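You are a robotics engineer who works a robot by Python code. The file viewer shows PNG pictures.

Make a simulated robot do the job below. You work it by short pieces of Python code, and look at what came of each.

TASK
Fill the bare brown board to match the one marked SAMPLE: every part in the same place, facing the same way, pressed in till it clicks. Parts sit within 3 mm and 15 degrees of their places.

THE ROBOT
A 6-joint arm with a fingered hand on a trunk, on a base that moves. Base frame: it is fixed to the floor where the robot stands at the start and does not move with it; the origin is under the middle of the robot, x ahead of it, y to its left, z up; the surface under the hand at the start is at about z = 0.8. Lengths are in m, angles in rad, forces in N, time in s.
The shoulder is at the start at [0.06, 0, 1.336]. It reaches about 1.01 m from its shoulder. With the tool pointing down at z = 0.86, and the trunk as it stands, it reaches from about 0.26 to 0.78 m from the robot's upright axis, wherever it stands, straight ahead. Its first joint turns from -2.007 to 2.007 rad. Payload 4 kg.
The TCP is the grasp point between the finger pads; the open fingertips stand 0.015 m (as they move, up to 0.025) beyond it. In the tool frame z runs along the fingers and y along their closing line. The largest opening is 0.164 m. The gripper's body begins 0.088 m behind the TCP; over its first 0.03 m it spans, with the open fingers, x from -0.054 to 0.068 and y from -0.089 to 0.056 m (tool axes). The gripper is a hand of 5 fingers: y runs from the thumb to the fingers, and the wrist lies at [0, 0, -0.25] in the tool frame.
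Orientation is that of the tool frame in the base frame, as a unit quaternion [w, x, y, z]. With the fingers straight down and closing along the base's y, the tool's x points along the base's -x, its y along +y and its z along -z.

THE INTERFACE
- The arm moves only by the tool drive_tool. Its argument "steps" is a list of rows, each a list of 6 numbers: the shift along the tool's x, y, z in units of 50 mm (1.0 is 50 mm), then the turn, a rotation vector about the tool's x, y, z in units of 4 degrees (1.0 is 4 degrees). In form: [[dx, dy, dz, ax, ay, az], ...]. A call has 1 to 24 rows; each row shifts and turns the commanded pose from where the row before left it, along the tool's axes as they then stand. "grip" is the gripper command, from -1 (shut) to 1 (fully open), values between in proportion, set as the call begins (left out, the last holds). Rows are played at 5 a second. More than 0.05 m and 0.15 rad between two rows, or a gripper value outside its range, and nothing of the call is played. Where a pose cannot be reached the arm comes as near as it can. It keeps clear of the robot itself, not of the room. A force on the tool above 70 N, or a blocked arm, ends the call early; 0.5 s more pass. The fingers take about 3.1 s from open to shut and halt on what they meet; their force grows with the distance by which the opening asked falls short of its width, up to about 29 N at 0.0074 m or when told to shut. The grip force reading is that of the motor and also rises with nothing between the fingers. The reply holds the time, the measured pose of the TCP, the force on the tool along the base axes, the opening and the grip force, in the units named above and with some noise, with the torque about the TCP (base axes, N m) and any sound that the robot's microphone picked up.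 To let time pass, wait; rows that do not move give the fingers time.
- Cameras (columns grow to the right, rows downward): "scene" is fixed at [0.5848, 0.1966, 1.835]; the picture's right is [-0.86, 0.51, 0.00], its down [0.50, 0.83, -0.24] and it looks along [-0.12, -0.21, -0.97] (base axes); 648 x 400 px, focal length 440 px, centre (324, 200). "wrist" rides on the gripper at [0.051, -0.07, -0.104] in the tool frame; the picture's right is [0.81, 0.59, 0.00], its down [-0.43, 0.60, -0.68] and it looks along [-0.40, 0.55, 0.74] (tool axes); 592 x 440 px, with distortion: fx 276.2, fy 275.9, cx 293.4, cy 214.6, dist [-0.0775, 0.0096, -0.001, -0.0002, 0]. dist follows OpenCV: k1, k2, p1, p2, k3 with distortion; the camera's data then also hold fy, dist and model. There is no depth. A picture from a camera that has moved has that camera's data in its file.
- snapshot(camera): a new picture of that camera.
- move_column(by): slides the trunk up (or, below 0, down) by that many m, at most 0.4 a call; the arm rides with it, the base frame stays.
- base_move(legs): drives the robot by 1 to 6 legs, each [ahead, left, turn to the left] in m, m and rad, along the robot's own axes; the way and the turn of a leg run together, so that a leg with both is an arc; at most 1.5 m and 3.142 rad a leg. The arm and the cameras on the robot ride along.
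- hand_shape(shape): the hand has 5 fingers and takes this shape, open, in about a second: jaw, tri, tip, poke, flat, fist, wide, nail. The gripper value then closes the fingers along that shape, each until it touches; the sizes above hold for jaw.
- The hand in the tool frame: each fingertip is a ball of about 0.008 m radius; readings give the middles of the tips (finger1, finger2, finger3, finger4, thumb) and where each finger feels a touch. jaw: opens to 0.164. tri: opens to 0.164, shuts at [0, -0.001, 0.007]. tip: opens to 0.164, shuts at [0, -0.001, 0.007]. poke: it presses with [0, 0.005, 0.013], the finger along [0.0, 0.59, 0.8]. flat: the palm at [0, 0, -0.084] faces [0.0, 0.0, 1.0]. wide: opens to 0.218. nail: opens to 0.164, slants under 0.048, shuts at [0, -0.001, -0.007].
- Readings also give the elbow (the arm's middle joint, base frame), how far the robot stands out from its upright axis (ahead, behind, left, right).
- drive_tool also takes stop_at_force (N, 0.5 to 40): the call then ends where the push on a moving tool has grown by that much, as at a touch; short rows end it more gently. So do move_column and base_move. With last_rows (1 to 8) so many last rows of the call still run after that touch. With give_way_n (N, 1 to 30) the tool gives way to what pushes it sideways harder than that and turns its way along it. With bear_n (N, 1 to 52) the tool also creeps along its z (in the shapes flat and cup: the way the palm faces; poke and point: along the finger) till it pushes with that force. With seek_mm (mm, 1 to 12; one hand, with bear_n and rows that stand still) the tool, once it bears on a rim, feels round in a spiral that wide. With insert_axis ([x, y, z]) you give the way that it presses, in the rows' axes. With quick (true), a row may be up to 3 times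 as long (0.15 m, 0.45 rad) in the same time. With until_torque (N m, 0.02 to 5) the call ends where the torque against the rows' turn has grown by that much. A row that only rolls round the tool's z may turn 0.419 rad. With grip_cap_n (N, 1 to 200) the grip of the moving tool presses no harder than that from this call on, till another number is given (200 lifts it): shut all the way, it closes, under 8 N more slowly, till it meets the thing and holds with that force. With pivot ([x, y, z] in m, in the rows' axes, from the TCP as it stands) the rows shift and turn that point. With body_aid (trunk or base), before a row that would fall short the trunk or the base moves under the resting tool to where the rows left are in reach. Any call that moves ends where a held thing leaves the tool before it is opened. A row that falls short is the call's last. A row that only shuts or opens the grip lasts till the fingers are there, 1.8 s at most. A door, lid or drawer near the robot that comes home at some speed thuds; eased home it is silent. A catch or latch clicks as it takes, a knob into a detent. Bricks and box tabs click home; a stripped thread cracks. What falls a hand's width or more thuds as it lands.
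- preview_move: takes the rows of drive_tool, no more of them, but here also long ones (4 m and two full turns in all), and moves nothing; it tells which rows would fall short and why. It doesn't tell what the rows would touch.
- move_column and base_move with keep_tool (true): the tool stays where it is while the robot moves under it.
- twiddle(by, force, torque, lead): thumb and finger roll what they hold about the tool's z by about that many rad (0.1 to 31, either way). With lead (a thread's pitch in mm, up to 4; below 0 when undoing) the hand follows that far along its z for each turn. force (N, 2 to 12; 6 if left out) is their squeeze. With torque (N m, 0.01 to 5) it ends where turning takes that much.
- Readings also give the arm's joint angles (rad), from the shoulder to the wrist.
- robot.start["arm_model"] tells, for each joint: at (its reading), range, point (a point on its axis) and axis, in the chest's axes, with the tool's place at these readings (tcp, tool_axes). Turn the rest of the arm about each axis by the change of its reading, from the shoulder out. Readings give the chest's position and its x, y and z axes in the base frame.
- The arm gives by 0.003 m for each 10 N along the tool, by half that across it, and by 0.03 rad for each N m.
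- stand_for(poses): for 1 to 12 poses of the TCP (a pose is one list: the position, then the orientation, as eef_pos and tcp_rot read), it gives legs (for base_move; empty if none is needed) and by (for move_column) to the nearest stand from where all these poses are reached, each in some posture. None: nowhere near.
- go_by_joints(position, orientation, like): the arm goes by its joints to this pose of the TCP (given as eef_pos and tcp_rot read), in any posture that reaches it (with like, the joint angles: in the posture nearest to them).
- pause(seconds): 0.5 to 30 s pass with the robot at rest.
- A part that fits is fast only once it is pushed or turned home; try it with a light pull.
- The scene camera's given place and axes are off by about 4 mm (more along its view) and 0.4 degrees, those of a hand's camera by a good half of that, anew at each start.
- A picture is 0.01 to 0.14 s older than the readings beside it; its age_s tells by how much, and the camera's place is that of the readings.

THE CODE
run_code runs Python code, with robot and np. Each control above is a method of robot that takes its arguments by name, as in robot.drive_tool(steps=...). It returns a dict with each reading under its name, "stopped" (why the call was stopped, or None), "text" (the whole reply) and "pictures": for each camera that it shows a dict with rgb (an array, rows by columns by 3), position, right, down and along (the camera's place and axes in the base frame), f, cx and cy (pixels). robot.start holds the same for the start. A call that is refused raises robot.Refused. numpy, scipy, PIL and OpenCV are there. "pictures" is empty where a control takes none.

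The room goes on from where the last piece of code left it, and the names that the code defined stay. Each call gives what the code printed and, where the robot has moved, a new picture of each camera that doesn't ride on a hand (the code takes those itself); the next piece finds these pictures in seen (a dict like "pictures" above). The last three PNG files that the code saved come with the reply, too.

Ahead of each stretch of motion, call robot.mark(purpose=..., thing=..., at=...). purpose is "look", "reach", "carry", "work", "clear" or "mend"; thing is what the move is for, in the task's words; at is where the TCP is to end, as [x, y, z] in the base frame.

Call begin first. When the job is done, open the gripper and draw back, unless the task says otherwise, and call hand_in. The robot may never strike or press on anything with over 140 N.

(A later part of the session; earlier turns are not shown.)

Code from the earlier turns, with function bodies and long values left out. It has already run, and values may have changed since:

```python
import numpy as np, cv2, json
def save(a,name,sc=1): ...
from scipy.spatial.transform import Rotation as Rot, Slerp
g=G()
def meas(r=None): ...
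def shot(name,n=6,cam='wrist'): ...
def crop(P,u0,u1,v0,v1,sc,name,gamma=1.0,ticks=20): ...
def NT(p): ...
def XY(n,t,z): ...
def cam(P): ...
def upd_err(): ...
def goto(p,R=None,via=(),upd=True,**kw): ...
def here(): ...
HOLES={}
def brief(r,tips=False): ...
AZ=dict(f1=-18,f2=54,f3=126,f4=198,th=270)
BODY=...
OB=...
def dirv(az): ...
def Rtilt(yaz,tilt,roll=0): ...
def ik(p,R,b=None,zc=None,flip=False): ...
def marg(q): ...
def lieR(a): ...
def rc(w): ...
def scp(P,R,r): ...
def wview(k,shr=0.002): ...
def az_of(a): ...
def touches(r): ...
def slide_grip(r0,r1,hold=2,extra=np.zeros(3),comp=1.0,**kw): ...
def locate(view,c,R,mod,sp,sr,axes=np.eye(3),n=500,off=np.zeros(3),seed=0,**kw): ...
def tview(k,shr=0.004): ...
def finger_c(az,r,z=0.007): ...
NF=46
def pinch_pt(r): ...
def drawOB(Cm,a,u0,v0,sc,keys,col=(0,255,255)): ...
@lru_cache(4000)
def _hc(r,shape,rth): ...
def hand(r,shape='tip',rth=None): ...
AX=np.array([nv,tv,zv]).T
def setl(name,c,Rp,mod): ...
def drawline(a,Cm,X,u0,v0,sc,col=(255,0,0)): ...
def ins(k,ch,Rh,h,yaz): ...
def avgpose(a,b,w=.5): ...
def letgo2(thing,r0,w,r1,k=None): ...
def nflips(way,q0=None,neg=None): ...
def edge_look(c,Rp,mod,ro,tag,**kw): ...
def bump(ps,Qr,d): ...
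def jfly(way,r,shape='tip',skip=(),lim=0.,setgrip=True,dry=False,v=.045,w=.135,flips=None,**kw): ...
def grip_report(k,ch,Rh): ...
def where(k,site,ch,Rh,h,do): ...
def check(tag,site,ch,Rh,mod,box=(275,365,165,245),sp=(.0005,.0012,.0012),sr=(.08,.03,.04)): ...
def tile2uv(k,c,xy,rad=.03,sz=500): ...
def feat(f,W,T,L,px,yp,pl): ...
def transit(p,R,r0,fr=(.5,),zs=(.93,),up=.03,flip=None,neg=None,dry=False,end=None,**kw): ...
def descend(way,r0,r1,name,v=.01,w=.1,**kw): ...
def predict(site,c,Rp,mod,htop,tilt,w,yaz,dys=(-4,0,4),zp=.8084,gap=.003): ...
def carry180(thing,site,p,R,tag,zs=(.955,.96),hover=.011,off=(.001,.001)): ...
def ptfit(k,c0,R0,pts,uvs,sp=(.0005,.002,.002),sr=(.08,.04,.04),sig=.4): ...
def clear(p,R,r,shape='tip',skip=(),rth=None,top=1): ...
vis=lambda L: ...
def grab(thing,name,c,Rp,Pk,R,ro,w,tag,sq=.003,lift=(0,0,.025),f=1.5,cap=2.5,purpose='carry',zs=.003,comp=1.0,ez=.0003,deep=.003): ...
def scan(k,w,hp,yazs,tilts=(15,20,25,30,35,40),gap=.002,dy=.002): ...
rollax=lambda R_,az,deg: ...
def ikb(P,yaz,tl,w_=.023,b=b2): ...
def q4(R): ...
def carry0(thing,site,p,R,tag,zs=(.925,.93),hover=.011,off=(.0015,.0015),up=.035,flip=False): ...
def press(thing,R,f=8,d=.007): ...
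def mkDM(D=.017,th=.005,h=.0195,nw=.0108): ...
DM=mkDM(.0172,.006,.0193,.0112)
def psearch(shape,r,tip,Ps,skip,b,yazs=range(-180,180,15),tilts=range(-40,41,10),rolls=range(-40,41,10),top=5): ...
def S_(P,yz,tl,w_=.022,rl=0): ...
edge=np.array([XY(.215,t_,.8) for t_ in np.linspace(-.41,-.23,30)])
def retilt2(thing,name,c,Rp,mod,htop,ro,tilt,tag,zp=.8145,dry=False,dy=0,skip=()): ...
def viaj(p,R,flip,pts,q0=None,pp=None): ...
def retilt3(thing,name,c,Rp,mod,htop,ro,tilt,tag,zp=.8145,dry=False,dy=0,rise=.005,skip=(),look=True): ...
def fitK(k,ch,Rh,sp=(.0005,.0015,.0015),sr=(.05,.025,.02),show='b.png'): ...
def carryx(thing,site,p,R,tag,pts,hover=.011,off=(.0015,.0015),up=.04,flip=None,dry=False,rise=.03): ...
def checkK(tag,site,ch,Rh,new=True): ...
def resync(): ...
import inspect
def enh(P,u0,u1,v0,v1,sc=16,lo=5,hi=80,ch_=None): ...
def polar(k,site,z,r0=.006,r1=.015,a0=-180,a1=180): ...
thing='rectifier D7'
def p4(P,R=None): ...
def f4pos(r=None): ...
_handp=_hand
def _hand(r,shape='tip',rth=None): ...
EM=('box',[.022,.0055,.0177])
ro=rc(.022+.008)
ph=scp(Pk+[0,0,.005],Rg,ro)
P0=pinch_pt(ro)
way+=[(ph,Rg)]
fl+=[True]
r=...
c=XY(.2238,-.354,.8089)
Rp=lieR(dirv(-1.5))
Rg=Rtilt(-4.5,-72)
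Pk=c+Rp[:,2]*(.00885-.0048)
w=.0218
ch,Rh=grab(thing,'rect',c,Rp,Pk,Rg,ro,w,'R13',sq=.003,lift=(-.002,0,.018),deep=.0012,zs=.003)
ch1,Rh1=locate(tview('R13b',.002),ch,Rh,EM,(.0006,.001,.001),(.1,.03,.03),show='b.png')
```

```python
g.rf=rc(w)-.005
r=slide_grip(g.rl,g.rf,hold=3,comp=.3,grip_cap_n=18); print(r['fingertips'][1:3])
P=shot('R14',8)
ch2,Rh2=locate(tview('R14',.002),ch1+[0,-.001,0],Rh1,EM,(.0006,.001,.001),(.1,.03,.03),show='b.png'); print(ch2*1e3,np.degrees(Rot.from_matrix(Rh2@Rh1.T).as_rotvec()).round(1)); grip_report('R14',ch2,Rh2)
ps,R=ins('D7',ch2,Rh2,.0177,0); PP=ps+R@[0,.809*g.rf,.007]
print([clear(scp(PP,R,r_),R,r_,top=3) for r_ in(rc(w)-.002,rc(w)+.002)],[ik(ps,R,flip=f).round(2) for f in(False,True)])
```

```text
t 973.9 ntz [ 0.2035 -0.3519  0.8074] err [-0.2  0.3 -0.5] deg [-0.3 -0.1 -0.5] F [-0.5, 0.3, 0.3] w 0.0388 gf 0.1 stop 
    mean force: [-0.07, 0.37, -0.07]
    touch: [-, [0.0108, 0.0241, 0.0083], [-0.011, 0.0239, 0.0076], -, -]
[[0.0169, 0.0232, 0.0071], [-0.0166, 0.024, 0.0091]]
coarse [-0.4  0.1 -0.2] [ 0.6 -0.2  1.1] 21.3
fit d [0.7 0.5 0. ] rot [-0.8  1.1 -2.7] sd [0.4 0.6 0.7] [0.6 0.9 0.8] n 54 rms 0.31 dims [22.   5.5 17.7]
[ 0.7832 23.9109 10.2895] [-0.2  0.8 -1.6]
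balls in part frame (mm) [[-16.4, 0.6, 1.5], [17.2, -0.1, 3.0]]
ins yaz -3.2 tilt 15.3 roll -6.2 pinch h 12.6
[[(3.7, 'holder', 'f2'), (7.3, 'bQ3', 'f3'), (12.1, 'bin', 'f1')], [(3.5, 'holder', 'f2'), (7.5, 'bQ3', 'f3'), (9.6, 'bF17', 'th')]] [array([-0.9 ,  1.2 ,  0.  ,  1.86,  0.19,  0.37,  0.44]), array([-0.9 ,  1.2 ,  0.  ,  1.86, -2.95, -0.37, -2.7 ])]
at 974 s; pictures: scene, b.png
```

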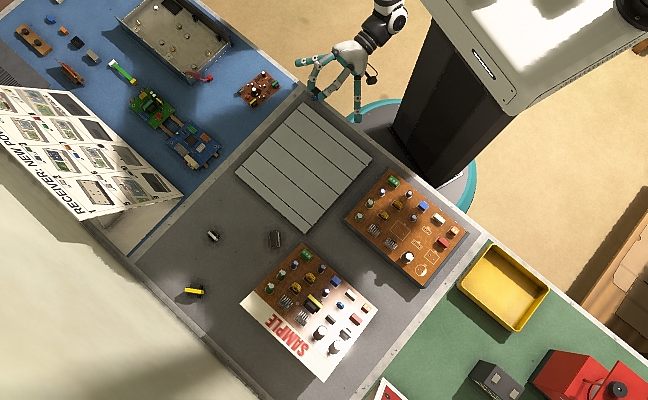

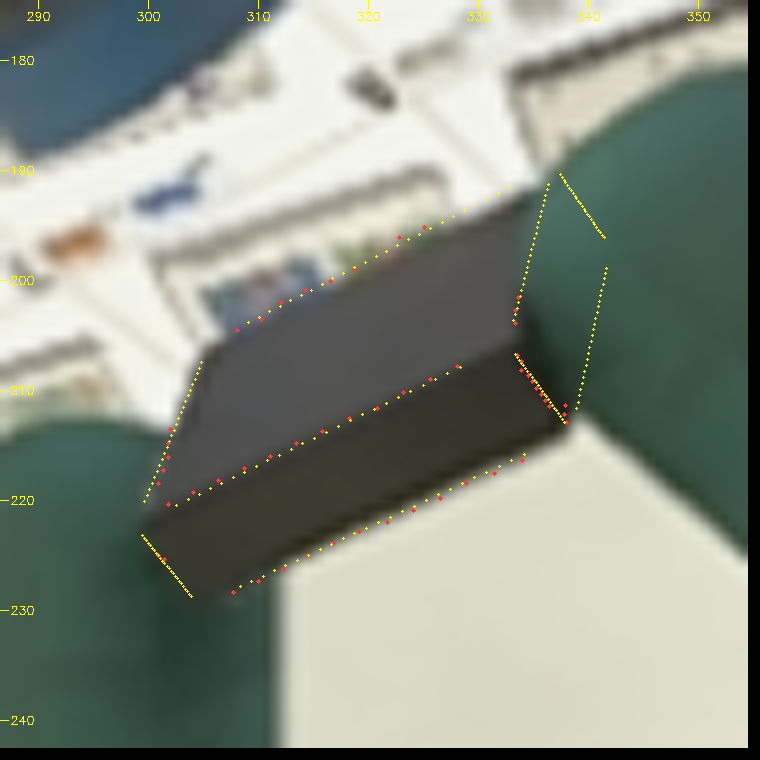

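```python
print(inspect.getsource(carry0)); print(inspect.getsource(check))
ch,Rh=avgpose([(ch2,Rh2),(ch2,Rh1)]) if False else (ch2*1.0-np.array([.0002,0,0]),Rot.from_matrix([Rh1,Rh2]).mean().as_matrix())
ps,R=ins('D7',ch,Rh,.0177,0); resync()
carryx(thing,'D7',ps,R,'D1',[(.15,XY(.225,-.34,.90)),(.5,XY(.32,-.16,.93)),(.8,XY(.36,0.0,.925))],hover=.012,dry=True,rise=.03,flip=False)
```

```text
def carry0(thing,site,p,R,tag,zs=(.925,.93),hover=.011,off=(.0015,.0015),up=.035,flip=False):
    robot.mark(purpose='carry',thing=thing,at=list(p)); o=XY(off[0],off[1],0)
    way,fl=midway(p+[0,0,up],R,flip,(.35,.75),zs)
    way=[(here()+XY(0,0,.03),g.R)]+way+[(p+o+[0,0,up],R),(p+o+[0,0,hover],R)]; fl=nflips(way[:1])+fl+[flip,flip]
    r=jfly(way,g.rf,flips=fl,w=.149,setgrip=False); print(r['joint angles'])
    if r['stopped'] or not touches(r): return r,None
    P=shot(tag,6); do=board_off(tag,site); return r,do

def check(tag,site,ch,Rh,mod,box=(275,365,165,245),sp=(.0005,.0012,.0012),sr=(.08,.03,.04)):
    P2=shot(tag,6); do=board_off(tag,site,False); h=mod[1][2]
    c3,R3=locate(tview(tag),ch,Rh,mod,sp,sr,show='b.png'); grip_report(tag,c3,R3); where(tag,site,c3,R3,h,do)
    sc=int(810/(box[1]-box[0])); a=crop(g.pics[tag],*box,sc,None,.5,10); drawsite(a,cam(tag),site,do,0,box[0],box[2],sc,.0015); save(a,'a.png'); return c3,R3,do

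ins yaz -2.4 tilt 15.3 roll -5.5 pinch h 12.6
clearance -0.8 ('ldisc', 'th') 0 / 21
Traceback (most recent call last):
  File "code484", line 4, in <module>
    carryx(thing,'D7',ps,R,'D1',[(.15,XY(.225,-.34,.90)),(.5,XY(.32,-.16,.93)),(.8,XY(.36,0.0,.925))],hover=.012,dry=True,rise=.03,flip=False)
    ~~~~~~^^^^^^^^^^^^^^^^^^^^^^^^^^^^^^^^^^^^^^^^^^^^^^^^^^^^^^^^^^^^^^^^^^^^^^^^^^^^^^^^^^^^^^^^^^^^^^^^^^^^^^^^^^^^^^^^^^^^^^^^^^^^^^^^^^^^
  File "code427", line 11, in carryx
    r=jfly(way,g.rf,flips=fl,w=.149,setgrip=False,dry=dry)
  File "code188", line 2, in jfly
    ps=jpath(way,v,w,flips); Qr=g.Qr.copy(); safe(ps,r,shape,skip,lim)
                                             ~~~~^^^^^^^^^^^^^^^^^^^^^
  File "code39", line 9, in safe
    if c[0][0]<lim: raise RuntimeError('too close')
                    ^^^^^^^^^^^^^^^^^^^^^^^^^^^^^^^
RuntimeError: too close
at 974 s; pictures: none, as the robot has not moved
```

```python
robot.mark(purpose='carry',thing=thing,at=list(ps))
w0=[(here()+XY(-.010,0,.008),g.R),(here()+XY(-.012,0,.04),g.R)]
way,fl=viaj(ps+[0,0,.04],R,False,[(.2,XY(.225,-.33,.905)),(.5,XY(.32,-.16,.935)),(.8,XY(.36,0.0,.925))])
o=XY(.0015,.001,0); way=w0+way+[(ps+o+[0,0,.04],R),(ps+o+[0,0,.012],R)]; fl=nflips(w0)+fl+[False,False]
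ps_=jfly(way,g.rf,flips=fl,w=.149,setgrip=False,dry=True,lim=3); print(g.Qr.round(2)[::3])
r=jfly(way,g.rf,flips=fl,w=.149,setgrip=False,lim=3); print(r['joint angles'])
if not r['stopped']: c3,R3,do=check('D1','D7',ch,Rh,EM); print(NT(do)*1e3)
```

```text
clearance 10.0 ('ldisc', 'th') 0 / 21
every row is in reach
fingertips at the last pose, as now bent (base frame): [[0.239, 0.277, 0.892], [0.319, 0.198, 0.868], [0.329, 0.166, 0.87], [0.305, 0.062, 0.914], [0.277, 0.169, 0.884]] 21
[[ 1.75  1.83  0.    1.67 -1.84 -1.14 -0.37]
 [ 1.67  1.58  0.    2.04 -1.59 -0.97 -0.29]
 [ 1.26  1.32  0.    2.3  -1.28 -0.74 -0.16]
 [ 0.7   1.15  0.    2.41 -1.04 -0.56 -0.07]
 [ 0.04  0.99  0.    2.44 -0.76 -0.35  0.04]
 [-0.66  0.96  0.    2.27 -0.3   0.01  0.23]
 [-0.89  1.07  0.    1.98  0.13  0.35  0.4 ]]
clearance 10.0 ('ldisc', 'th') 0 / 21
t 979.6 ntz [0.3431 0.0774 0.8837] err [-0.7  0.9  1.6] deg [0.2 0.2 0.4] F [0.7, -0.4, 0.1] w 0.0381 gf 0.1 stop 
    touch: [-, [0.0097, 0.0213, 0.0066], [-0.0119, 0.0219, 0.0079], -, -]
[-0.901, 1.161, 0.0, 1.89, 0.204, 0.374, 0.408]
coarse [-0.3 -1.5 -0.6] [-0.4  0.4 -1. ] 20.8
fit d [-0.  -0.9 -1. ] rot [ 1.5 -3.7 -0.3] sd [0.4 0.5 0.7] [0.6 0.8 0.8] n 61 rms 0.43 dims [22.   5.5 17.7]
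balls in part frame (mm) [[-15.9, 0.8, 1.5], [17.0, 0.7, 1.9]]
base [-2.3 -1.9 15.8] pins [-2.4 -2.1 11.8] lean n,t [1.3 2.7] yaw 2.5
[1.281  3.5367 0.    ]
at 980 s; pictures: scene, b.png, a.png
```

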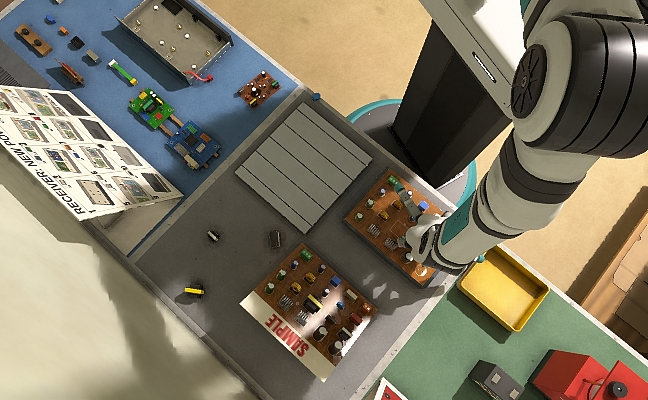

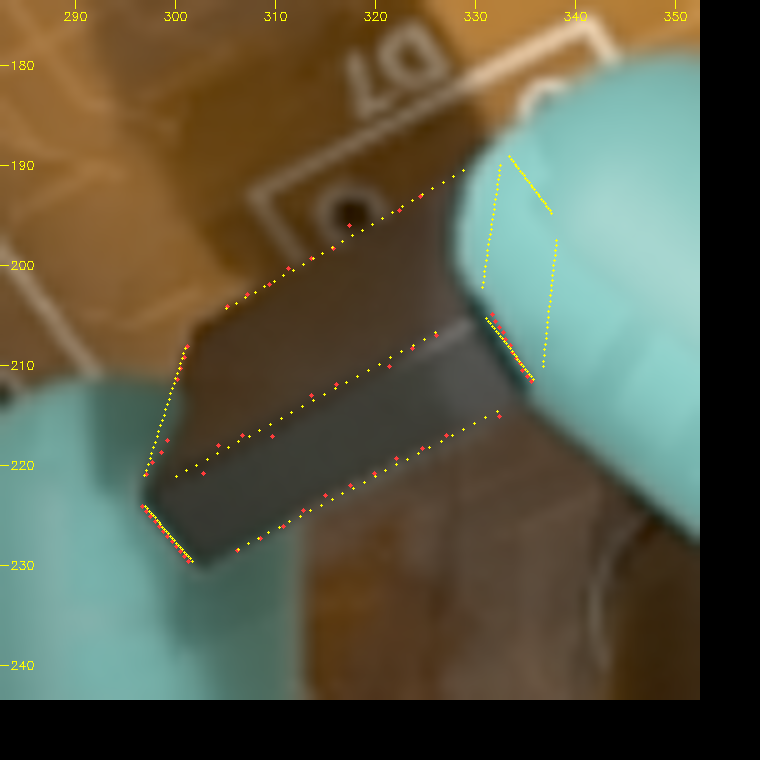

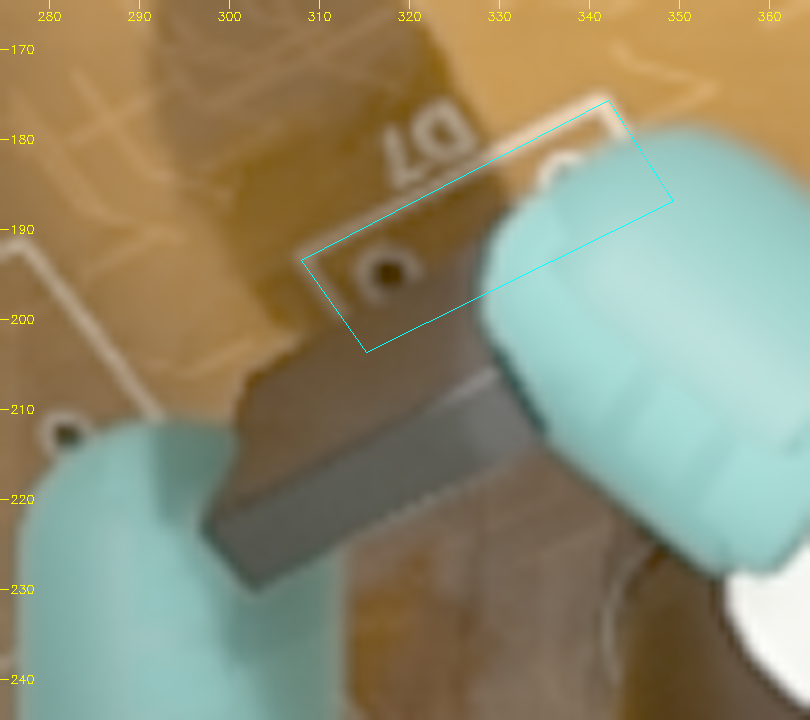

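```python
ch=c3.copy(); Rh=Rot.from_matrix([R3,Rh]).mean(weights=[.8,.2]).as_matrix()
ps,R=ins('D7',ch,Rh,.0177,0); ps=ps+do; PP=ps-do+R@[0,.809*g.rf,.007]
print([clear(scp(PP,R,r_),R,r_,top=3) for r_ in(rc(w)-.002,rc(w)+.002)])
r=goto(ps+[0,0,.0065],R,via=[(ps+[0,0,.010],R)],v=.0025,w=.03,stop_at_force=3,hold=1)
c3,R3,do=check('D2','D7',ch,Rh,EM,sp=(.0004,.0008,.0008),sr=(.04,.02,.02)); print(NT(do)*1e3); where('D2','D7',ch,Rh,.0177,do)
```

```text
ins yaz -3.4 tilt 14.4 roll -3.3 pinch h 10.4
[[(2.4, 'holder', 'f2'), (4.3, 'bQ3', 'f3'), (11.4, 'bC2', 'f2')], [(2.2, 'holder', 'f2'), (4.3, 'bQ3', 'f3'), (8.4, 'bF17', 'th')]]
t 981.2 ntz [0.3458 0.0789 0.8723] err [ 0.8  0.1 -1.8] deg [-0.2 -0.   0.2] F [-0.4, 0.5, 0.2] w 0.0389 gf 0.0 stop 
    touch: [-, [0.0117, 0.0225, 0.0071], [-0.0112, 0.022, 0.0065], -, -]
coarse [0.3 0.7 0.2] [1.1 0.1 0.7] 20.4
fit d [ 0.2 -0.1 -0.3] rot [ 0.7 -1.4  2.2] sd [0.3 0.4 0.5] [0.7 0.7 0.8] n 60 rms 0.41 dims [22.   5.5 17.7]
balls in part frame (mm) [[-15.5, 0.3, 1.9], [16.0, 0.0, 2.9]]
base [ 1.3 -0.5  4.6] pins [ 1.2 -0.6  0.7] lean n,t [1.6 2. ] yaw -2.4
[1.1832 3.9715 0.    ]
base [ 1.  -0.6  4.7] pins [ 1.  -0.6  0.7] lean n,t [-0.1  0.1] yaw 0.2
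at 981 s; pictures: scene, b.png, a.png
```

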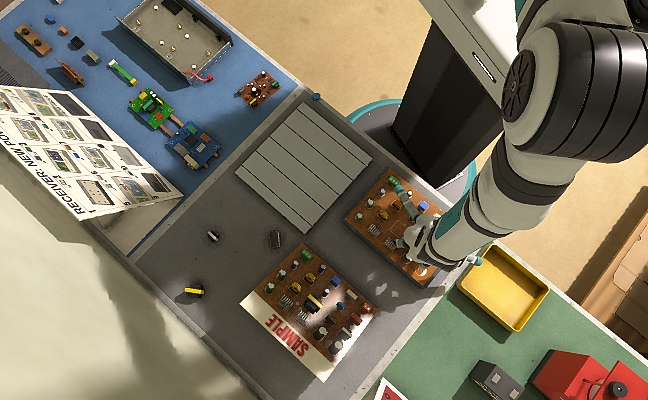

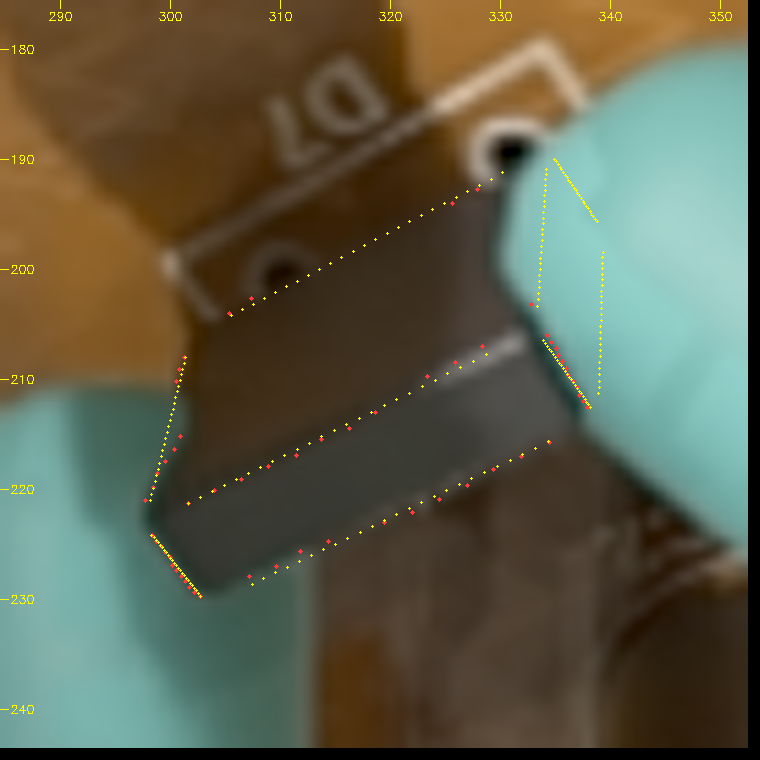

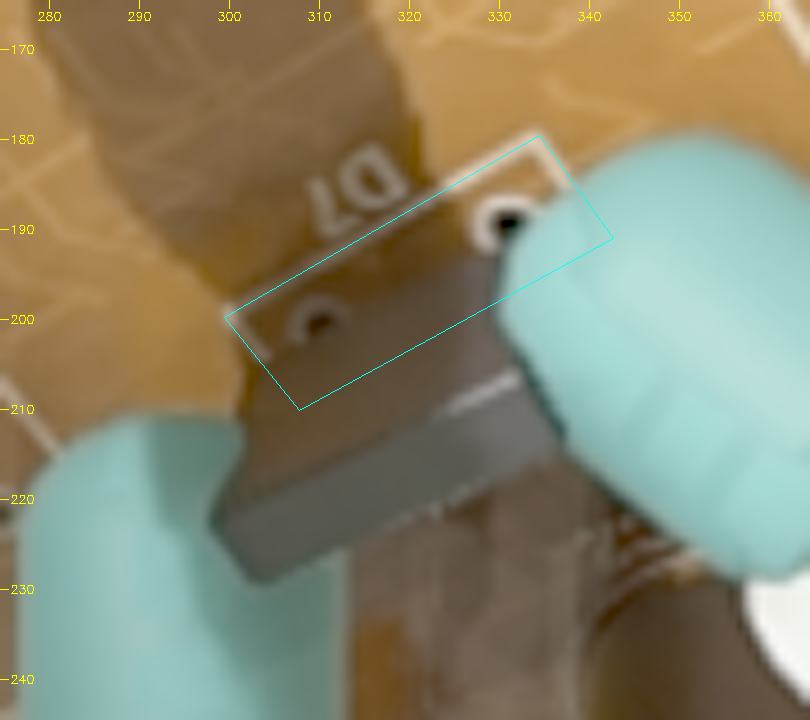

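```python
ch=c3.copy(); Rh=Rot.from_matrix([R3,Rh]).mean(weights=[.85,.15]).as_matrix()
ps,R=ins('D7',ch,Rh,.0177,0); ps=ps+do-XY(.0003,0,0); PP=ps-do+R@[0,.809*g.rf,.007]
print([clear(scp(PP,R,r_),R,r_,top=3) for r_ in(rc(w)-.002,)])
r=goto(ps+[0,0,.0056],R,v=.001,w=.015,stop_at_force=3,hold=2)
c3,R3,do=check('D3','D7',ch,Rh,EM,sp=(.0004,.0008,.0008),sr=(.04,.02,.02)); print(NT(do)*1e3); where('D3','D7',ch,Rh,.0177,do)
```

```text
ins yaz -0.8 tilt 13.0 roll -1.7 pinch h 10.5
[[(3.0, 'holder', 'f2'), (4.6, 'bQ3', 'f3'), (11.6, 'bF17', 'th')]]
t 983.0 ntz [0.3433 0.0758 0.8756] err [ 0.4 -2.1  2.8] deg [ 0.1 -0.1  0.1] F [-0.1, -0.4, 0.6] w 0.0387 gf 0.0 stop 
    mean force: [0.34, 0.04, 0.32]
    touch: [-, [0.0107, 0.022, 0.006], [-0.0109, 0.0225, 0.0064], -, -]
coarse [-0.3 -0.4 -0.2] [-0.1  0.2 -0.2] 22.5
fit d [0.3 0.1 0.1] rot [ 0.2 -0.2  0.1] sd [0.3 0.4 0.5] [0.6 0.6 0.6] n 67 rms 0.42 dims [22.   5.5 17.7]
balls in part frame (mm) [[-15.5, 0.7, 1.7], [16.2, -0.3, 2.6]]
base [-2.1  0.   8.5] pins [-2.1  0.   4.5] lean n,t [ 0.1 -0.1] yaw 0.2
[2.4006 1.8342 0.    ]
base [-1.8  0.1  8.4] pins [-1.8  0.1  4.4] lean n,t [-0.  -0.1] yaw 0.1
at 983 s; pictures: scene, b.png, a.png
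```

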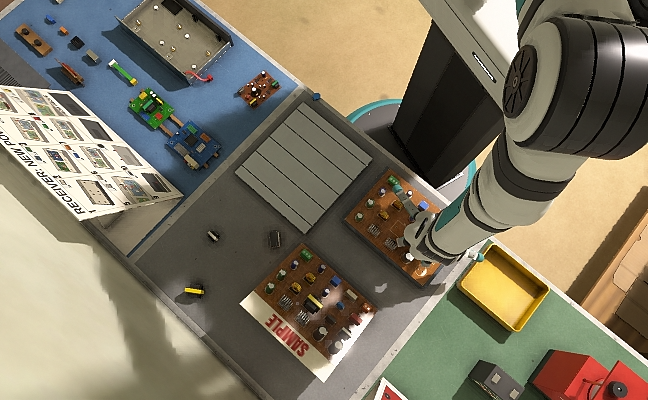

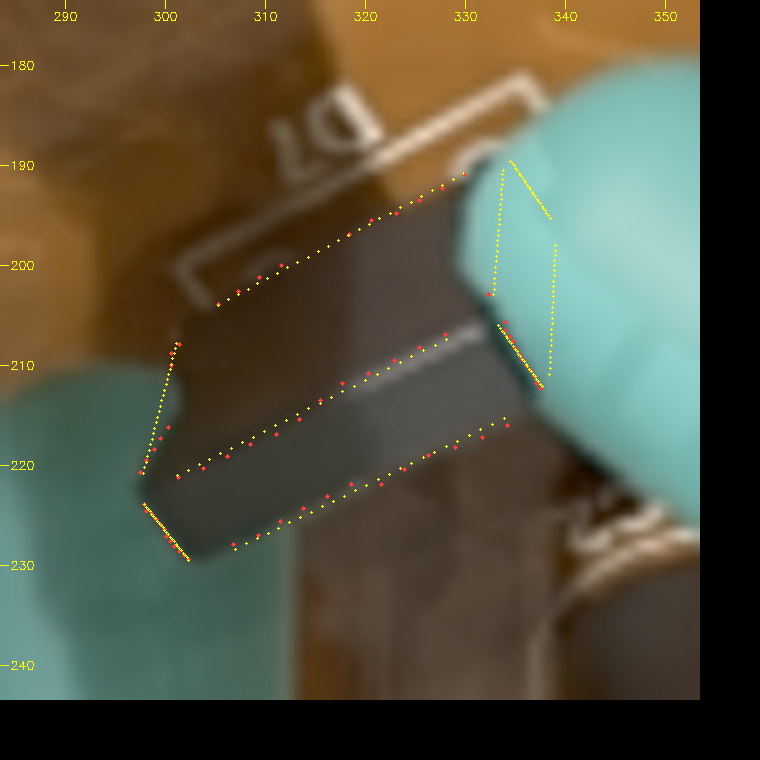

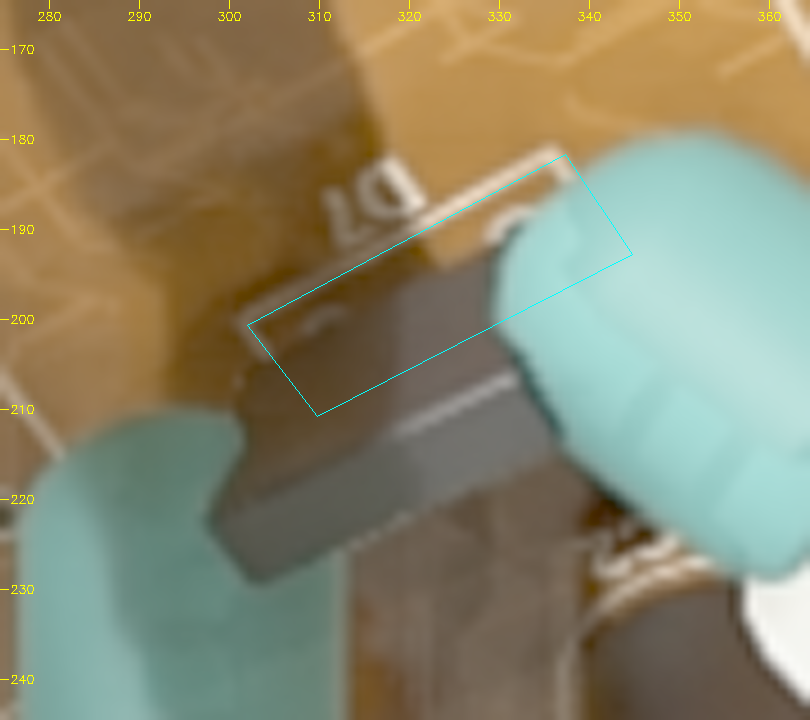

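```python
r=goto(here()+XY(.0004,0,-.0025),R,v=.001,stop_at_force=2.5,hold=1)
c3,R3,do=check('D4','D7',ch,Rh,EM,sp=(.0004,.0008,.0008),sr=(.04,.02,.02)); print(NT(do)*1e3); where('D4','D7',ch,Rh,.0177,do)
```

```text
t 984.5 ntz [0.3437 0.0764 0.8695] err [-0.2  0.6 -3.6] deg [ 0.1 -0.1  0.1] F [0.6, 0.6, -0.7] w 0.0384 gf 0.1 stop 
    touch: [-, [0.0113, 0.0223, 0.0073], [-0.0107, 0.0227, 0.0074], -, -]
coarse [-0.4 -0.  -0.4] [-0.1  0.4 -0.8] 20.3
fit d [ 0.2 -0.   0.5] rot [-0.1 -0.9 -2.9] sd [0.3 0.4 0.5] [0.6 0.7 0.7] n 64 rms 0.38 dims [22.   5.5 17.7]
balls in part frame (mm) [[-15.5, 0.9, 0.8], [16.1, 0.3, 2.1]]
base [ 0.3 -0.6  2.3] pins [ 0.4 -0.6 -1.7] lean n,t [-0.1 -0.4] yaw 3.8
[0.6028 3.0136 0.    ]
base [ 0.4 -0.5  2.3] pins [ 0.4 -0.5 -1.7] lean n,t [-0.  -0.1] yaw 0.1
at 985 s; pictures: scene, b.png, a.png
```

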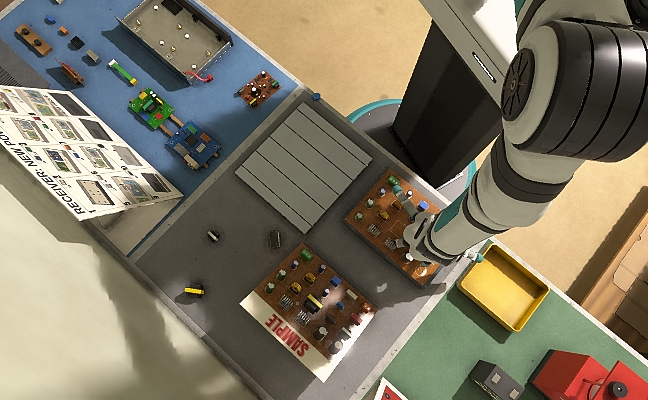

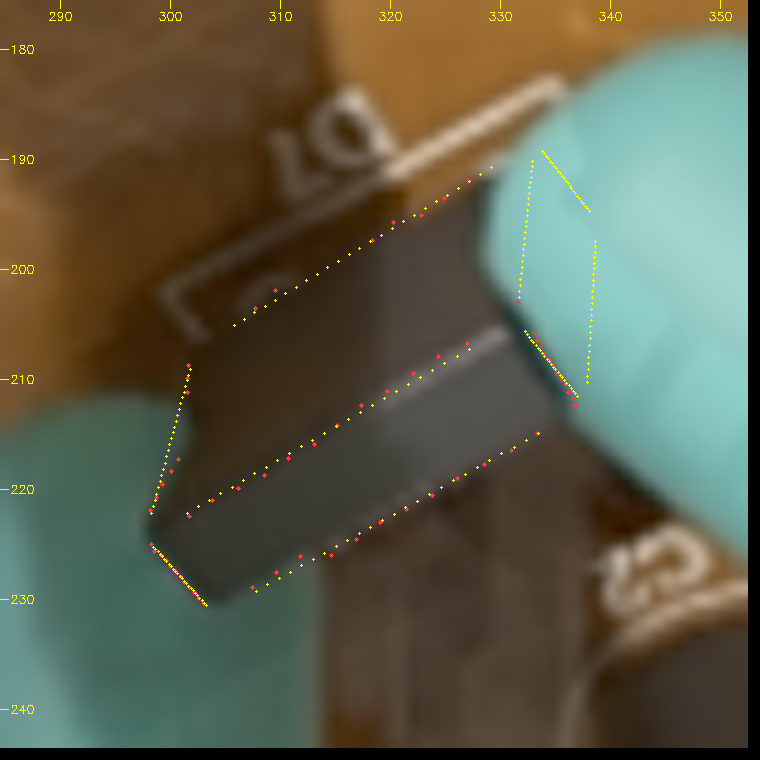

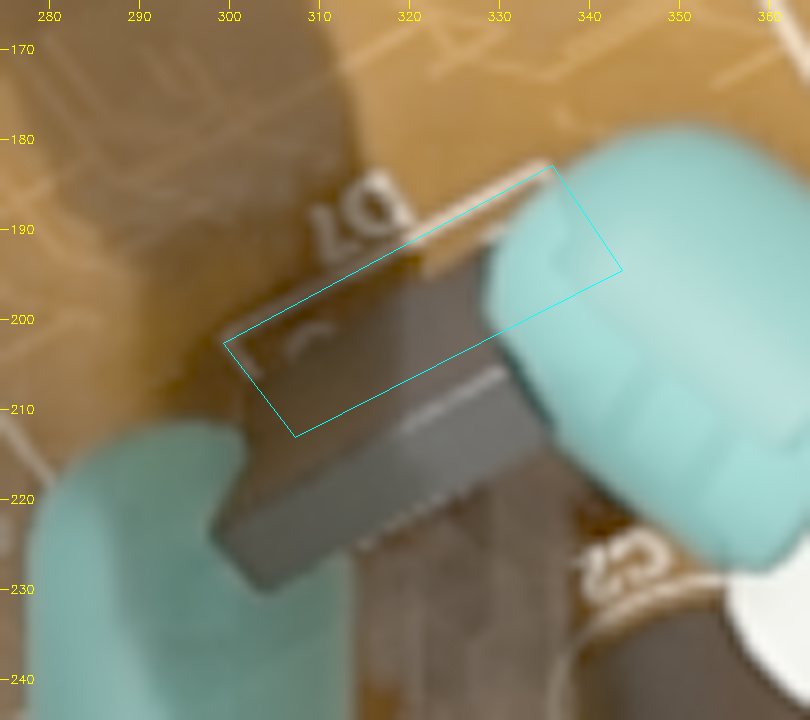

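```python
robot.mark(purpose='work',thing=thing,at=list(ps))
r=goto(here()+XY(0,0,-.005),R,v=.001,stop_at_force=2.5,upd=False); g.R=R; print('vs seat',(NT(meas()[0]-ps)*1e3).round(1))
c3,R3,do=check('D5','D7',ch,Rh,EM,sp=(.0004,.0008,.0008),sr=(.04,.02,.02)); print(NT(do)*1e3)
```

```text
t 986.7 ntz [0.3439 0.0777 0.8684] err [-0.2  1.3 -1.1] deg [0.1 0.  0. ] F [0.7, 0.9, 0.8] w 0.0379 gf 0.0 stop stopped in row 7: the force on the tool changed by as much a
    touch: [-, [0.0109, 0.0225, 0.0067], [-0.0112, 0.0221, 0.0062], -, -]
    heard: snap
vs seat [ 0.3 -0.3  1.2]
coarse [-0.2 -0.1 -0.3] [-1.6  0.8 -0.9] 22.7
fit d [ 0.4 -0.   0.2] rot [ 1.1 -0.4  0. ] sd [0.3 0.4 0.5] [0.9 0.7 0.7] n 60 rms 0.41 dims [22.   5.5 17.7]
balls in part frame (mm) [[-15.1, 0.2, 0.6], [16.5, -0.4, 2.0]]
base [-0.3  0.5  1.3] pins [-0.2  0.5 -2.7] lean n,t [-0.5 -0.6] yaw 0.9
[1.5031 3.6364 0.    ]
at 987 s; pictures: scene, b.png, a.png
```

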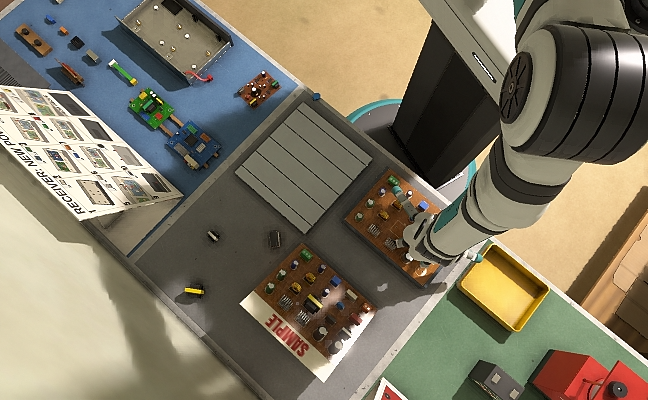

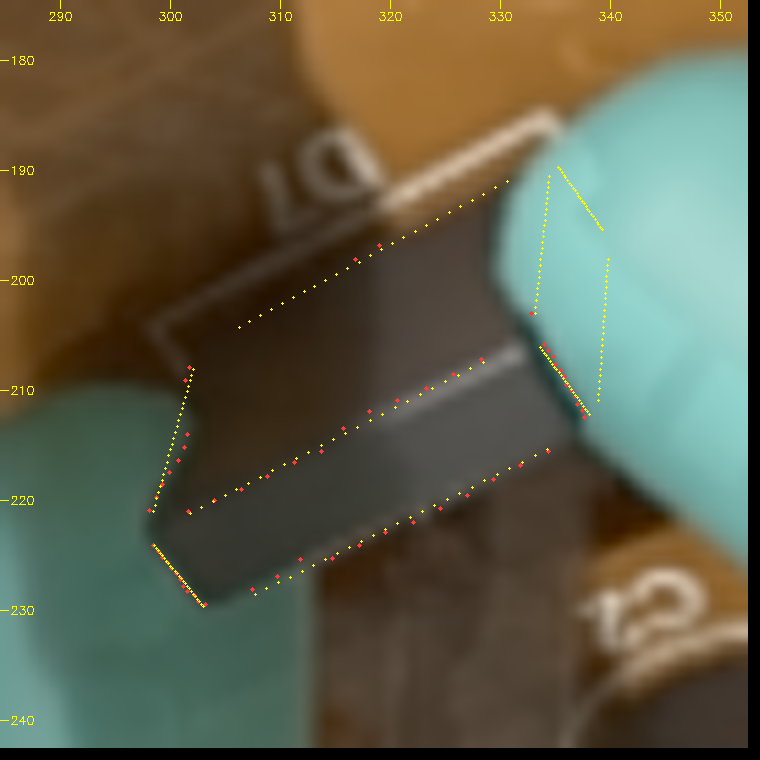

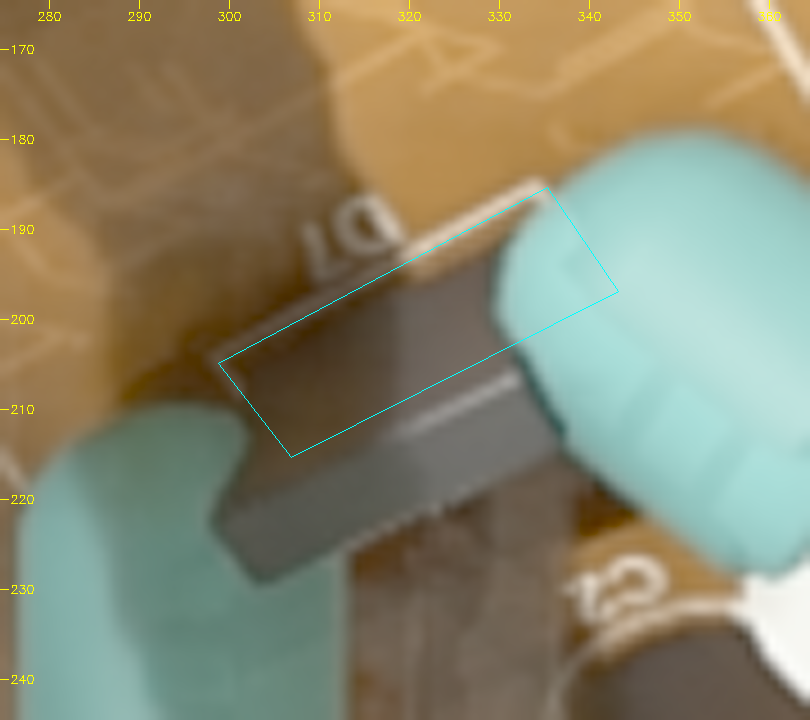

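```python
r1=rc(w)+.0035
r=letgo2(thing,g.rf,w,r1,'D7')
if not touches(r):
    r=goto(here()+XY(-.002,0,.035),g.R,via=[(here()+XY(0,0,.008),g.R)],v=.008); print('pop' in r['text'])
P=shot('D6',6); save(crop(P,220,420,110,280,5,None,.6,20),'a.png')
```

```text
t 987.8 ntz [0.3404 0.0764 0.8678] err [ 0.3 -1.3 -1.6] deg [0.1 0.  0. ] F [-0.4, 0.8, -1.0] w 0.0459 gf 0.1 stop 
    mean force: [0.16, 1.33, -0.73]
    touch: [-, [0.0105, 0.0262, 0.0061], [-0.0119, 0.026, 0.0065], -, -]
t 989.1 ntz [0.3378 0.0758 0.8695] err [ 1.  -1.8 -0.7] deg [0.1 0.  0. ] F [1.7, 1.6, 0.2] w 0.0515 gf 0.0 stop 
    mean force: [0.79, 2.11, -1.13]
    touch: [-, [0.0109, 0.0283, 0.0063], [-0.0116, 0.0254, 0.0053], -, -]
t 990.1 ntz [0.3353 0.0753 0.8689] err [-0.8 -2.8 -1.4] deg [ 0.1 -0.1  0.1] F [-1.2, -0.9, 0.6] w 0.0563 gf 0.0 stop 
    mean force: [0.42, -0.16, -0.2]
x [19.7 20.8] want 21.0 free no pop
t 991.6 ntz [0.3347 0.0758 0.9044] err [1.2 0.9 0.5] deg [0.1 0.  0. ] F [0.2, -0.3, -0.3] w 0.0561 gf 0.0 stop 
False
at 992 s; pictures: scene, a.png
```

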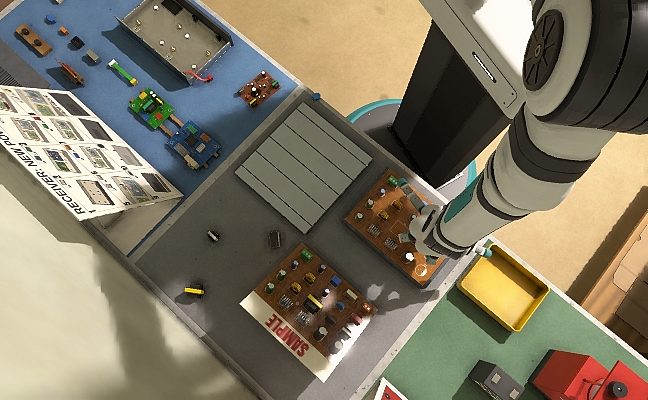

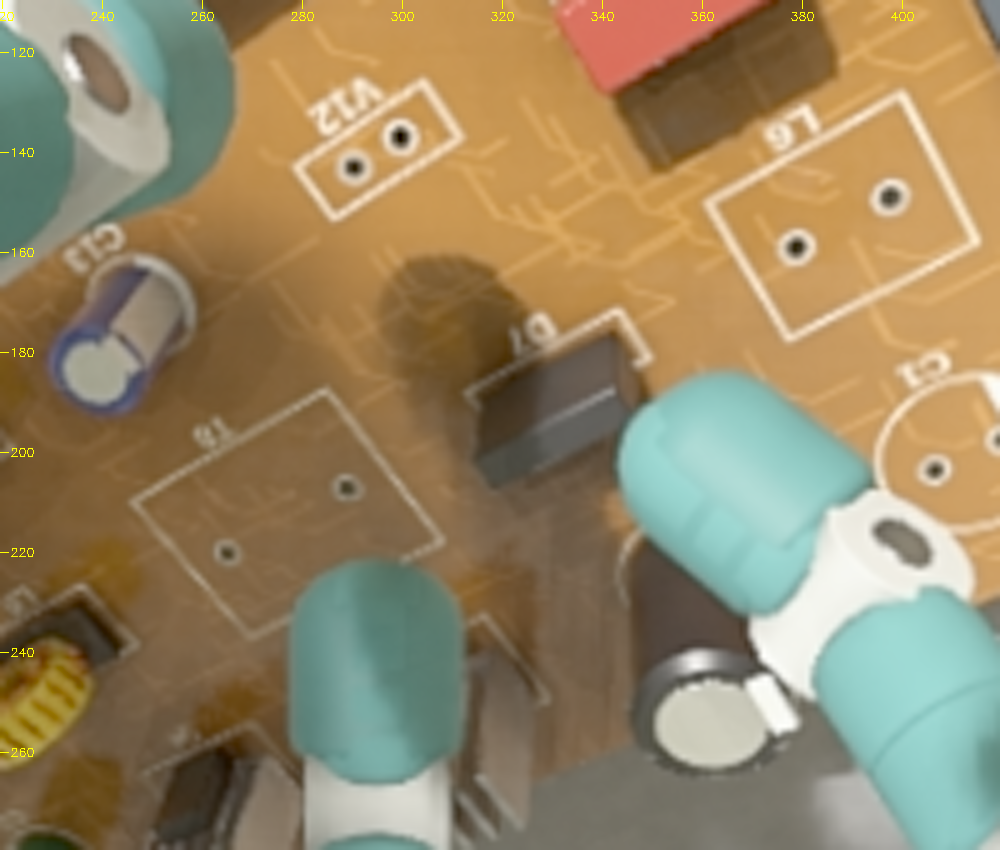

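```python
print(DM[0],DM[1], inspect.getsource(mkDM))
for hp in(.0107,.0125):
    print('hp',hp); scan('V12',.0172,hp,(-10,-5,0,5,10,175,180,185),tilts=(25,30,35,40,45,50),gap=.0012,dy=0)
print(NT(OB['holder'][0]),OB['holder'][2], NT(OB['bC19'][0]),OB['bC19'][2])
for tl in(-40,-45,-50,-55):
  for dn in(0,-.002,-.004):
    R_=Rtilt(0,tl); P_=XY(HOLES['C19'][0]+dn,HOLES['C19'][1],.868)
    print(tl,dn,[clear(scp(P_,R_,r_),R_,r_,top=2) for r_ in(.0245,.0335)],[round(marg(ik(scp(P_,R_,.03),R_,flip=f)),2) for f in(False,True)])
```

```text
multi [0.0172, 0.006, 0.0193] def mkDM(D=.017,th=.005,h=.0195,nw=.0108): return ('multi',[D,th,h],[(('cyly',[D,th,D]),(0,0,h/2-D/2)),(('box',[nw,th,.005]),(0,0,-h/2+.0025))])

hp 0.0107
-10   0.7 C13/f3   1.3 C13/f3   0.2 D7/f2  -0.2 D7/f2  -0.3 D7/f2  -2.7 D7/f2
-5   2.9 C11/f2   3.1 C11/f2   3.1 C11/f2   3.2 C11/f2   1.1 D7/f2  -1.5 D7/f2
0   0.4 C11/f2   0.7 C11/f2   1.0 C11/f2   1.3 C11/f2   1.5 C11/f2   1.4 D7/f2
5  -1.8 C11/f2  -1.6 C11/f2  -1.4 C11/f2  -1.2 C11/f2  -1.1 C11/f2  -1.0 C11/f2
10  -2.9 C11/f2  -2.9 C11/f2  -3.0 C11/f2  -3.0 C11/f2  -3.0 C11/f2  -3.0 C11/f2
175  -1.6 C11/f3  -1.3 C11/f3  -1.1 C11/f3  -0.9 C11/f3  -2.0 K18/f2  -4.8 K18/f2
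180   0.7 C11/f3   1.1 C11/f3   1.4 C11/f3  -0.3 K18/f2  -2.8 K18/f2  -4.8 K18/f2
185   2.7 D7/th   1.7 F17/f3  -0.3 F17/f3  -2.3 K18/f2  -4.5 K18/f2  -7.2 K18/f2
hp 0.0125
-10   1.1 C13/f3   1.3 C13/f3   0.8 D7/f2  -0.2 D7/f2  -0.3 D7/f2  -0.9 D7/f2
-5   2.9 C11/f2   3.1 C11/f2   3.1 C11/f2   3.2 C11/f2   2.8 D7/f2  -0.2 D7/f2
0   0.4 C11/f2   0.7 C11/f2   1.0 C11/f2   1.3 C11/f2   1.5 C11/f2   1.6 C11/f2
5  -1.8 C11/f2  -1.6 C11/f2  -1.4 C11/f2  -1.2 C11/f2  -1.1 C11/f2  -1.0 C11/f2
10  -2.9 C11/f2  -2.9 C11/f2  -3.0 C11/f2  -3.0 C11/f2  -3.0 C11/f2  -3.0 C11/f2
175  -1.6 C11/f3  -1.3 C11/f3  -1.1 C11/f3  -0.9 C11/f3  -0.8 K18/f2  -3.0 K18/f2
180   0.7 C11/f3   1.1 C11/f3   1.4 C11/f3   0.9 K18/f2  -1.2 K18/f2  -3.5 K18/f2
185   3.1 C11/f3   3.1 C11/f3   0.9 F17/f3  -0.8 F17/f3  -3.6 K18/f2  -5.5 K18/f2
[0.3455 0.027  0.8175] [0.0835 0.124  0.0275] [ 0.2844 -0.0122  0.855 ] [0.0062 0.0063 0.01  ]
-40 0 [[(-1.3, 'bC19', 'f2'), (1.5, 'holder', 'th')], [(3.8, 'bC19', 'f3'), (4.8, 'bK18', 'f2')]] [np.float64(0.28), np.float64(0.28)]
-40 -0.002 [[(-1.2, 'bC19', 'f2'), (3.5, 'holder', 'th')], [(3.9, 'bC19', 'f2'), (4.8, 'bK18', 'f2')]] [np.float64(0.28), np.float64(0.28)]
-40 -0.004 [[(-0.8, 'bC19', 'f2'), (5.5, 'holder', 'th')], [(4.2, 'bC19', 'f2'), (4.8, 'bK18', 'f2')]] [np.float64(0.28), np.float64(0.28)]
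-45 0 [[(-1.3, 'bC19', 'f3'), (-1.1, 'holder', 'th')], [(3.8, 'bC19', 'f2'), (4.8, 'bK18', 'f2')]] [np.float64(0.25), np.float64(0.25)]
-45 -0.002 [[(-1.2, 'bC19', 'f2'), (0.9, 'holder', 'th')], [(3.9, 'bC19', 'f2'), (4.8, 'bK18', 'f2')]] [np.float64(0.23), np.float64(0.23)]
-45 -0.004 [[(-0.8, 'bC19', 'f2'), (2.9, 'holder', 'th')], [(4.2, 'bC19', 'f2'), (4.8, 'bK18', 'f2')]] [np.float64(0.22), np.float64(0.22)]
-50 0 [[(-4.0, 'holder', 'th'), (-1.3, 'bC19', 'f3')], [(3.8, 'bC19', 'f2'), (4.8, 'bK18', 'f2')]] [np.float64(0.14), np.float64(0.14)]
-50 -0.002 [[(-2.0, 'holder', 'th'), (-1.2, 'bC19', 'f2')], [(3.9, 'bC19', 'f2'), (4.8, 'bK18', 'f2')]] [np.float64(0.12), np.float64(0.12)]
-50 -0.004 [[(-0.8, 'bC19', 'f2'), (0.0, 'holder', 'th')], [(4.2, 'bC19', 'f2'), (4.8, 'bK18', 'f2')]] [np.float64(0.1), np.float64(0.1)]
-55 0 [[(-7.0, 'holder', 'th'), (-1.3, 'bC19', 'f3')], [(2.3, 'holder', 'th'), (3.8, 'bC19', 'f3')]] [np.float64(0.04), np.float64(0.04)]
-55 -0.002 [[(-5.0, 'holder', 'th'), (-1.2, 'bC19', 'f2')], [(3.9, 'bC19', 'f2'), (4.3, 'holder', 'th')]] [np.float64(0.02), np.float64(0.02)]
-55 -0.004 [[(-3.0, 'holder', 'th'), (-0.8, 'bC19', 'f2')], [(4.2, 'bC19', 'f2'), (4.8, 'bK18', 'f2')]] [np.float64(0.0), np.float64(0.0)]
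at 992 s; pictures: none, as the robot has not moved
```

```python
def finger_n(az,r,z):
    a=np.radians(az); phi=np.radians(75); J=np.array([r+.021*np.sin(phi),z-.021*np.cos(phi)]); K=np.array([.042,-.092]); d=np.linalg.norm(J-K); L1,L2=.056,.033
    al=np.arctan2(J[0]-K[0],J[1]-K[1]); be=np.arccos(np.clip((L1*L1+d*d-L2*L2)/(2*L1*d),-1,1)); M=K+L1*np.array([np.sin(al+be),np.cos(al+be)])
    pts=np.array([[r,z],J,M,K]); s=np.r_[0,np.cumsum(np.linalg.norm(np.diff(pts,axis=0),axis=1))]; u=np.linspace(0,s[-1],NF)
    rr,zz=np.interp(u,s,pts[:,0]),np.interp(u,s,pts[:,1]); return np.c_[rr*np.cos(a),rr*np.sin(a),zz,np.interp(u,[0,.02,.03],[.0085,.0095,.0115])]
def _hand(r,shape='tip',rth=None):
    if shape!='nail': return _handp(r,shape,rth)
    if r>.04: return _handp(r,'tip',rth)
    z=np.interp(r,[.032,.045],[-.0075,.007]); rs=np.interp(r,[.008,.014,.018],[.098,.107,.119]); zs=np.interp(rs,[.098,.107,.119],[.003,-.001,-.0108])
    F=[finger_c(-18,rs,zs),finger_n(54,r,z),finger_n(126,r,z),finger_c(198,rs,zs),finger_n(270,r,z)]
    return np.vstack(F+[BODY]),sum([[k]*NF for k in AZ],[])+['body']*len(BODY)
_hc.cache_clear()
thing='disc varistor V12'
cd=OB['ldisc'][0]; Rd_=OB['ldisc'][1]; cc=cd+Rd_[:,2]*.00105; print(NT(cc))
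for yz in(88,92,96,100): print(yz,[clear(np.r_[cc[:2],.8],Rtilt(yz,0),r_,'nail',skip=('ldisc','table'),top=3) for r_ in(.023,.016)])
for Y in(90,97,103):
  for rl in(0,-7,7):
    R_=Rtilt(Y,0,rl); print('lay',Y,rl,[clear(XY(HOLES['C19'][0]-.0025,HOLES['C19'][1],.867),R_,r_,'nail',skip=('bC19',)) for r_ in(.008,.014,.023)])
```

```text
[ 0.2196 -0.3528  0.803 ]
88 [[(1.9, 'plate', 'f3'), (38.7, 'pcb1', 'f4'), (47.6, 'pcb1p', 'th')], [(5.1, 'plate', 'f3'), (40.5, 'pcb1', 'f4'), (50.2, 'pcb1p', 'th')]]
92 [[(4.2, 'plate', 'f3'), (43.8, 'pcb1', 'th'), (44.6, 'pcb1p', 'th')], [(5.1, 'plate', 'f4'), (46.4, 'pcb1', 'th'), (47.5, 'pcb1p', 'th')]]
96 [[(0.6, 'plate', 'f4'), (41.4, 'pcb1', 'th'), (41.9, 'pcb1p', 'th')], [(-0.8, 'plate', 'f4'), (44.2, 'pcb1', 'th'), (45.2, 'pcb1p', 'th')]]
100 [[(-7.6, 'plate', 'f4'), (39.5, 'pcb1', 'th'), (39.7, 'pcb1p', 'th')], [(-8.5, 'plate', 'f4'), (42.4, 'pcb1', 'th'), (43.3, 'pcb1p', 'th')]]
lay 90 0 [(2.2, 'bL9', 'f4'), (7.0, 'bC5', 'f4'), (1.1, 'bC5', 'f4')]
lay 90 -7 [(5.9, 'bL9', 'f4'), (7.8, 'bJ20', 'th'), (5.9, 'bJ20', 'th')]
lay 90 7 [(-2.9, 'bL9', 'f4'), (3.6, 'holder', 'f4'), (-2.8, 'bC5', 'f4')]
lay 97 0 [(0.6, 'bL9', 'f4'), (1.0, 'bQ4', 'f4'), (-4.3, 'bQ4', 'f4')]
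lay 97 -7 [(3.4, 'bL9', 'f4'), (3.2, 'bQ4', 'f4'), (5.9, 'bJ20', 'th')]
lay 97 7 [(-3.4, 'bL9', 'f4'), (1.2, 'bQ4c', 'f4'), (-5.2, 'bQ4', 'f4')]
lay 103 0 [(0.6, 'bL9', 'f4'), (-2.4, 'bQ4c', 'f4'), (-6.9, 'bQ4', 'f4')]
lay 103 -7 [(4.3, 'bL9', 'f4'), (1.5, 'bQ4', 'f4'), (6.0, 'bJ20', 'th')]
lay 103 7 [(-3.2, 'bL9', 'f4'), (-4.7, 'bQ4c', 'f4'), (-13.3, 'bQ4', 'f4')]
at 992 s; pictures: none, as the robot has not moved
```

```python
Rn=Rtilt(91,0); pn=np.r_[cc[:2],.80]; ph=pn+[0,0,.055]; print(clear(ph,Rn,.09,top=2)); resync()
robot.mark(purpose='reach',thing=thing,at=list(pn))
way,fl=viaj(ph,Rn,False,[(.12,XY(.345,.06,.935)),(.55,XY(.31,-.17,.93)),(.88,XY(.24,-.32,.88))]); way+=[(ph,Rn)]; fl+=[False]
r=jfly(way,r1,flips=fl,setgrip=False,lim=8,w=.149); print(r['joint angles'])
if not r['stopped']:
    r=robot.hand_shape(shape='nail'); g.last=r; brief(r); upd_err()
    P=shot('V20',8)
    cd2,Rd2=locate(wview('V20'),cd,Rd_,DM,(.0015,.0015,.0004),(.005,.005,.05),axes=AX,show='b.png'); print(NT(cd2),az_of(-Rd2[:,2]))
    a=crop(P,180,460,60,280,3.5,None,.7,20); drawOB(cam('V20'),a,180,60,3.5,['plate']); drawline(a,cam('V20'),edge,180,60,3.5); save(a,'a.png')
```

```text
[(29.0, 'plate', 'f3'), (37.7, 'pcb1p', 'th')]
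clearance 26.3 ('bD7', 'f2') 0 / 16
t 995.9 ntz [ 0.2197 -0.3528  0.8569] err [ 0.1 -0.   1.9] deg [0.  0.  0.1] F [0.1, -0.3, -0.2] w 0.0561 gf 0.2 stop 
[0.642, 1.211, 0.0, 2.217, -0.002, -0.288, -2.545]
t 996.8 ntz [ 0.2198 -0.3528  0.8566] err [ 0.1  0.1 -0.3] deg [0.  0.  0.1] F [-0.5, -0.3, 0.3] w 0.1568 gf 0.0 stop 
coarse [ 0.1 -0.4  0.1] [-0.1  0.1 -0.7] 27.6
fit d [-0.   0.2  0.2] rot [ 0.3 -0.  -5.2] sd [0.2 0.2 0.4] [0.5 0.3 1. ] n 84 rms 0.47 dims [17.2  6.  19.3]
[ 0.2206 -0.3533  0.8033] -16.418414040669322
at 997 s; pictures: scene, b.png, a.png
```

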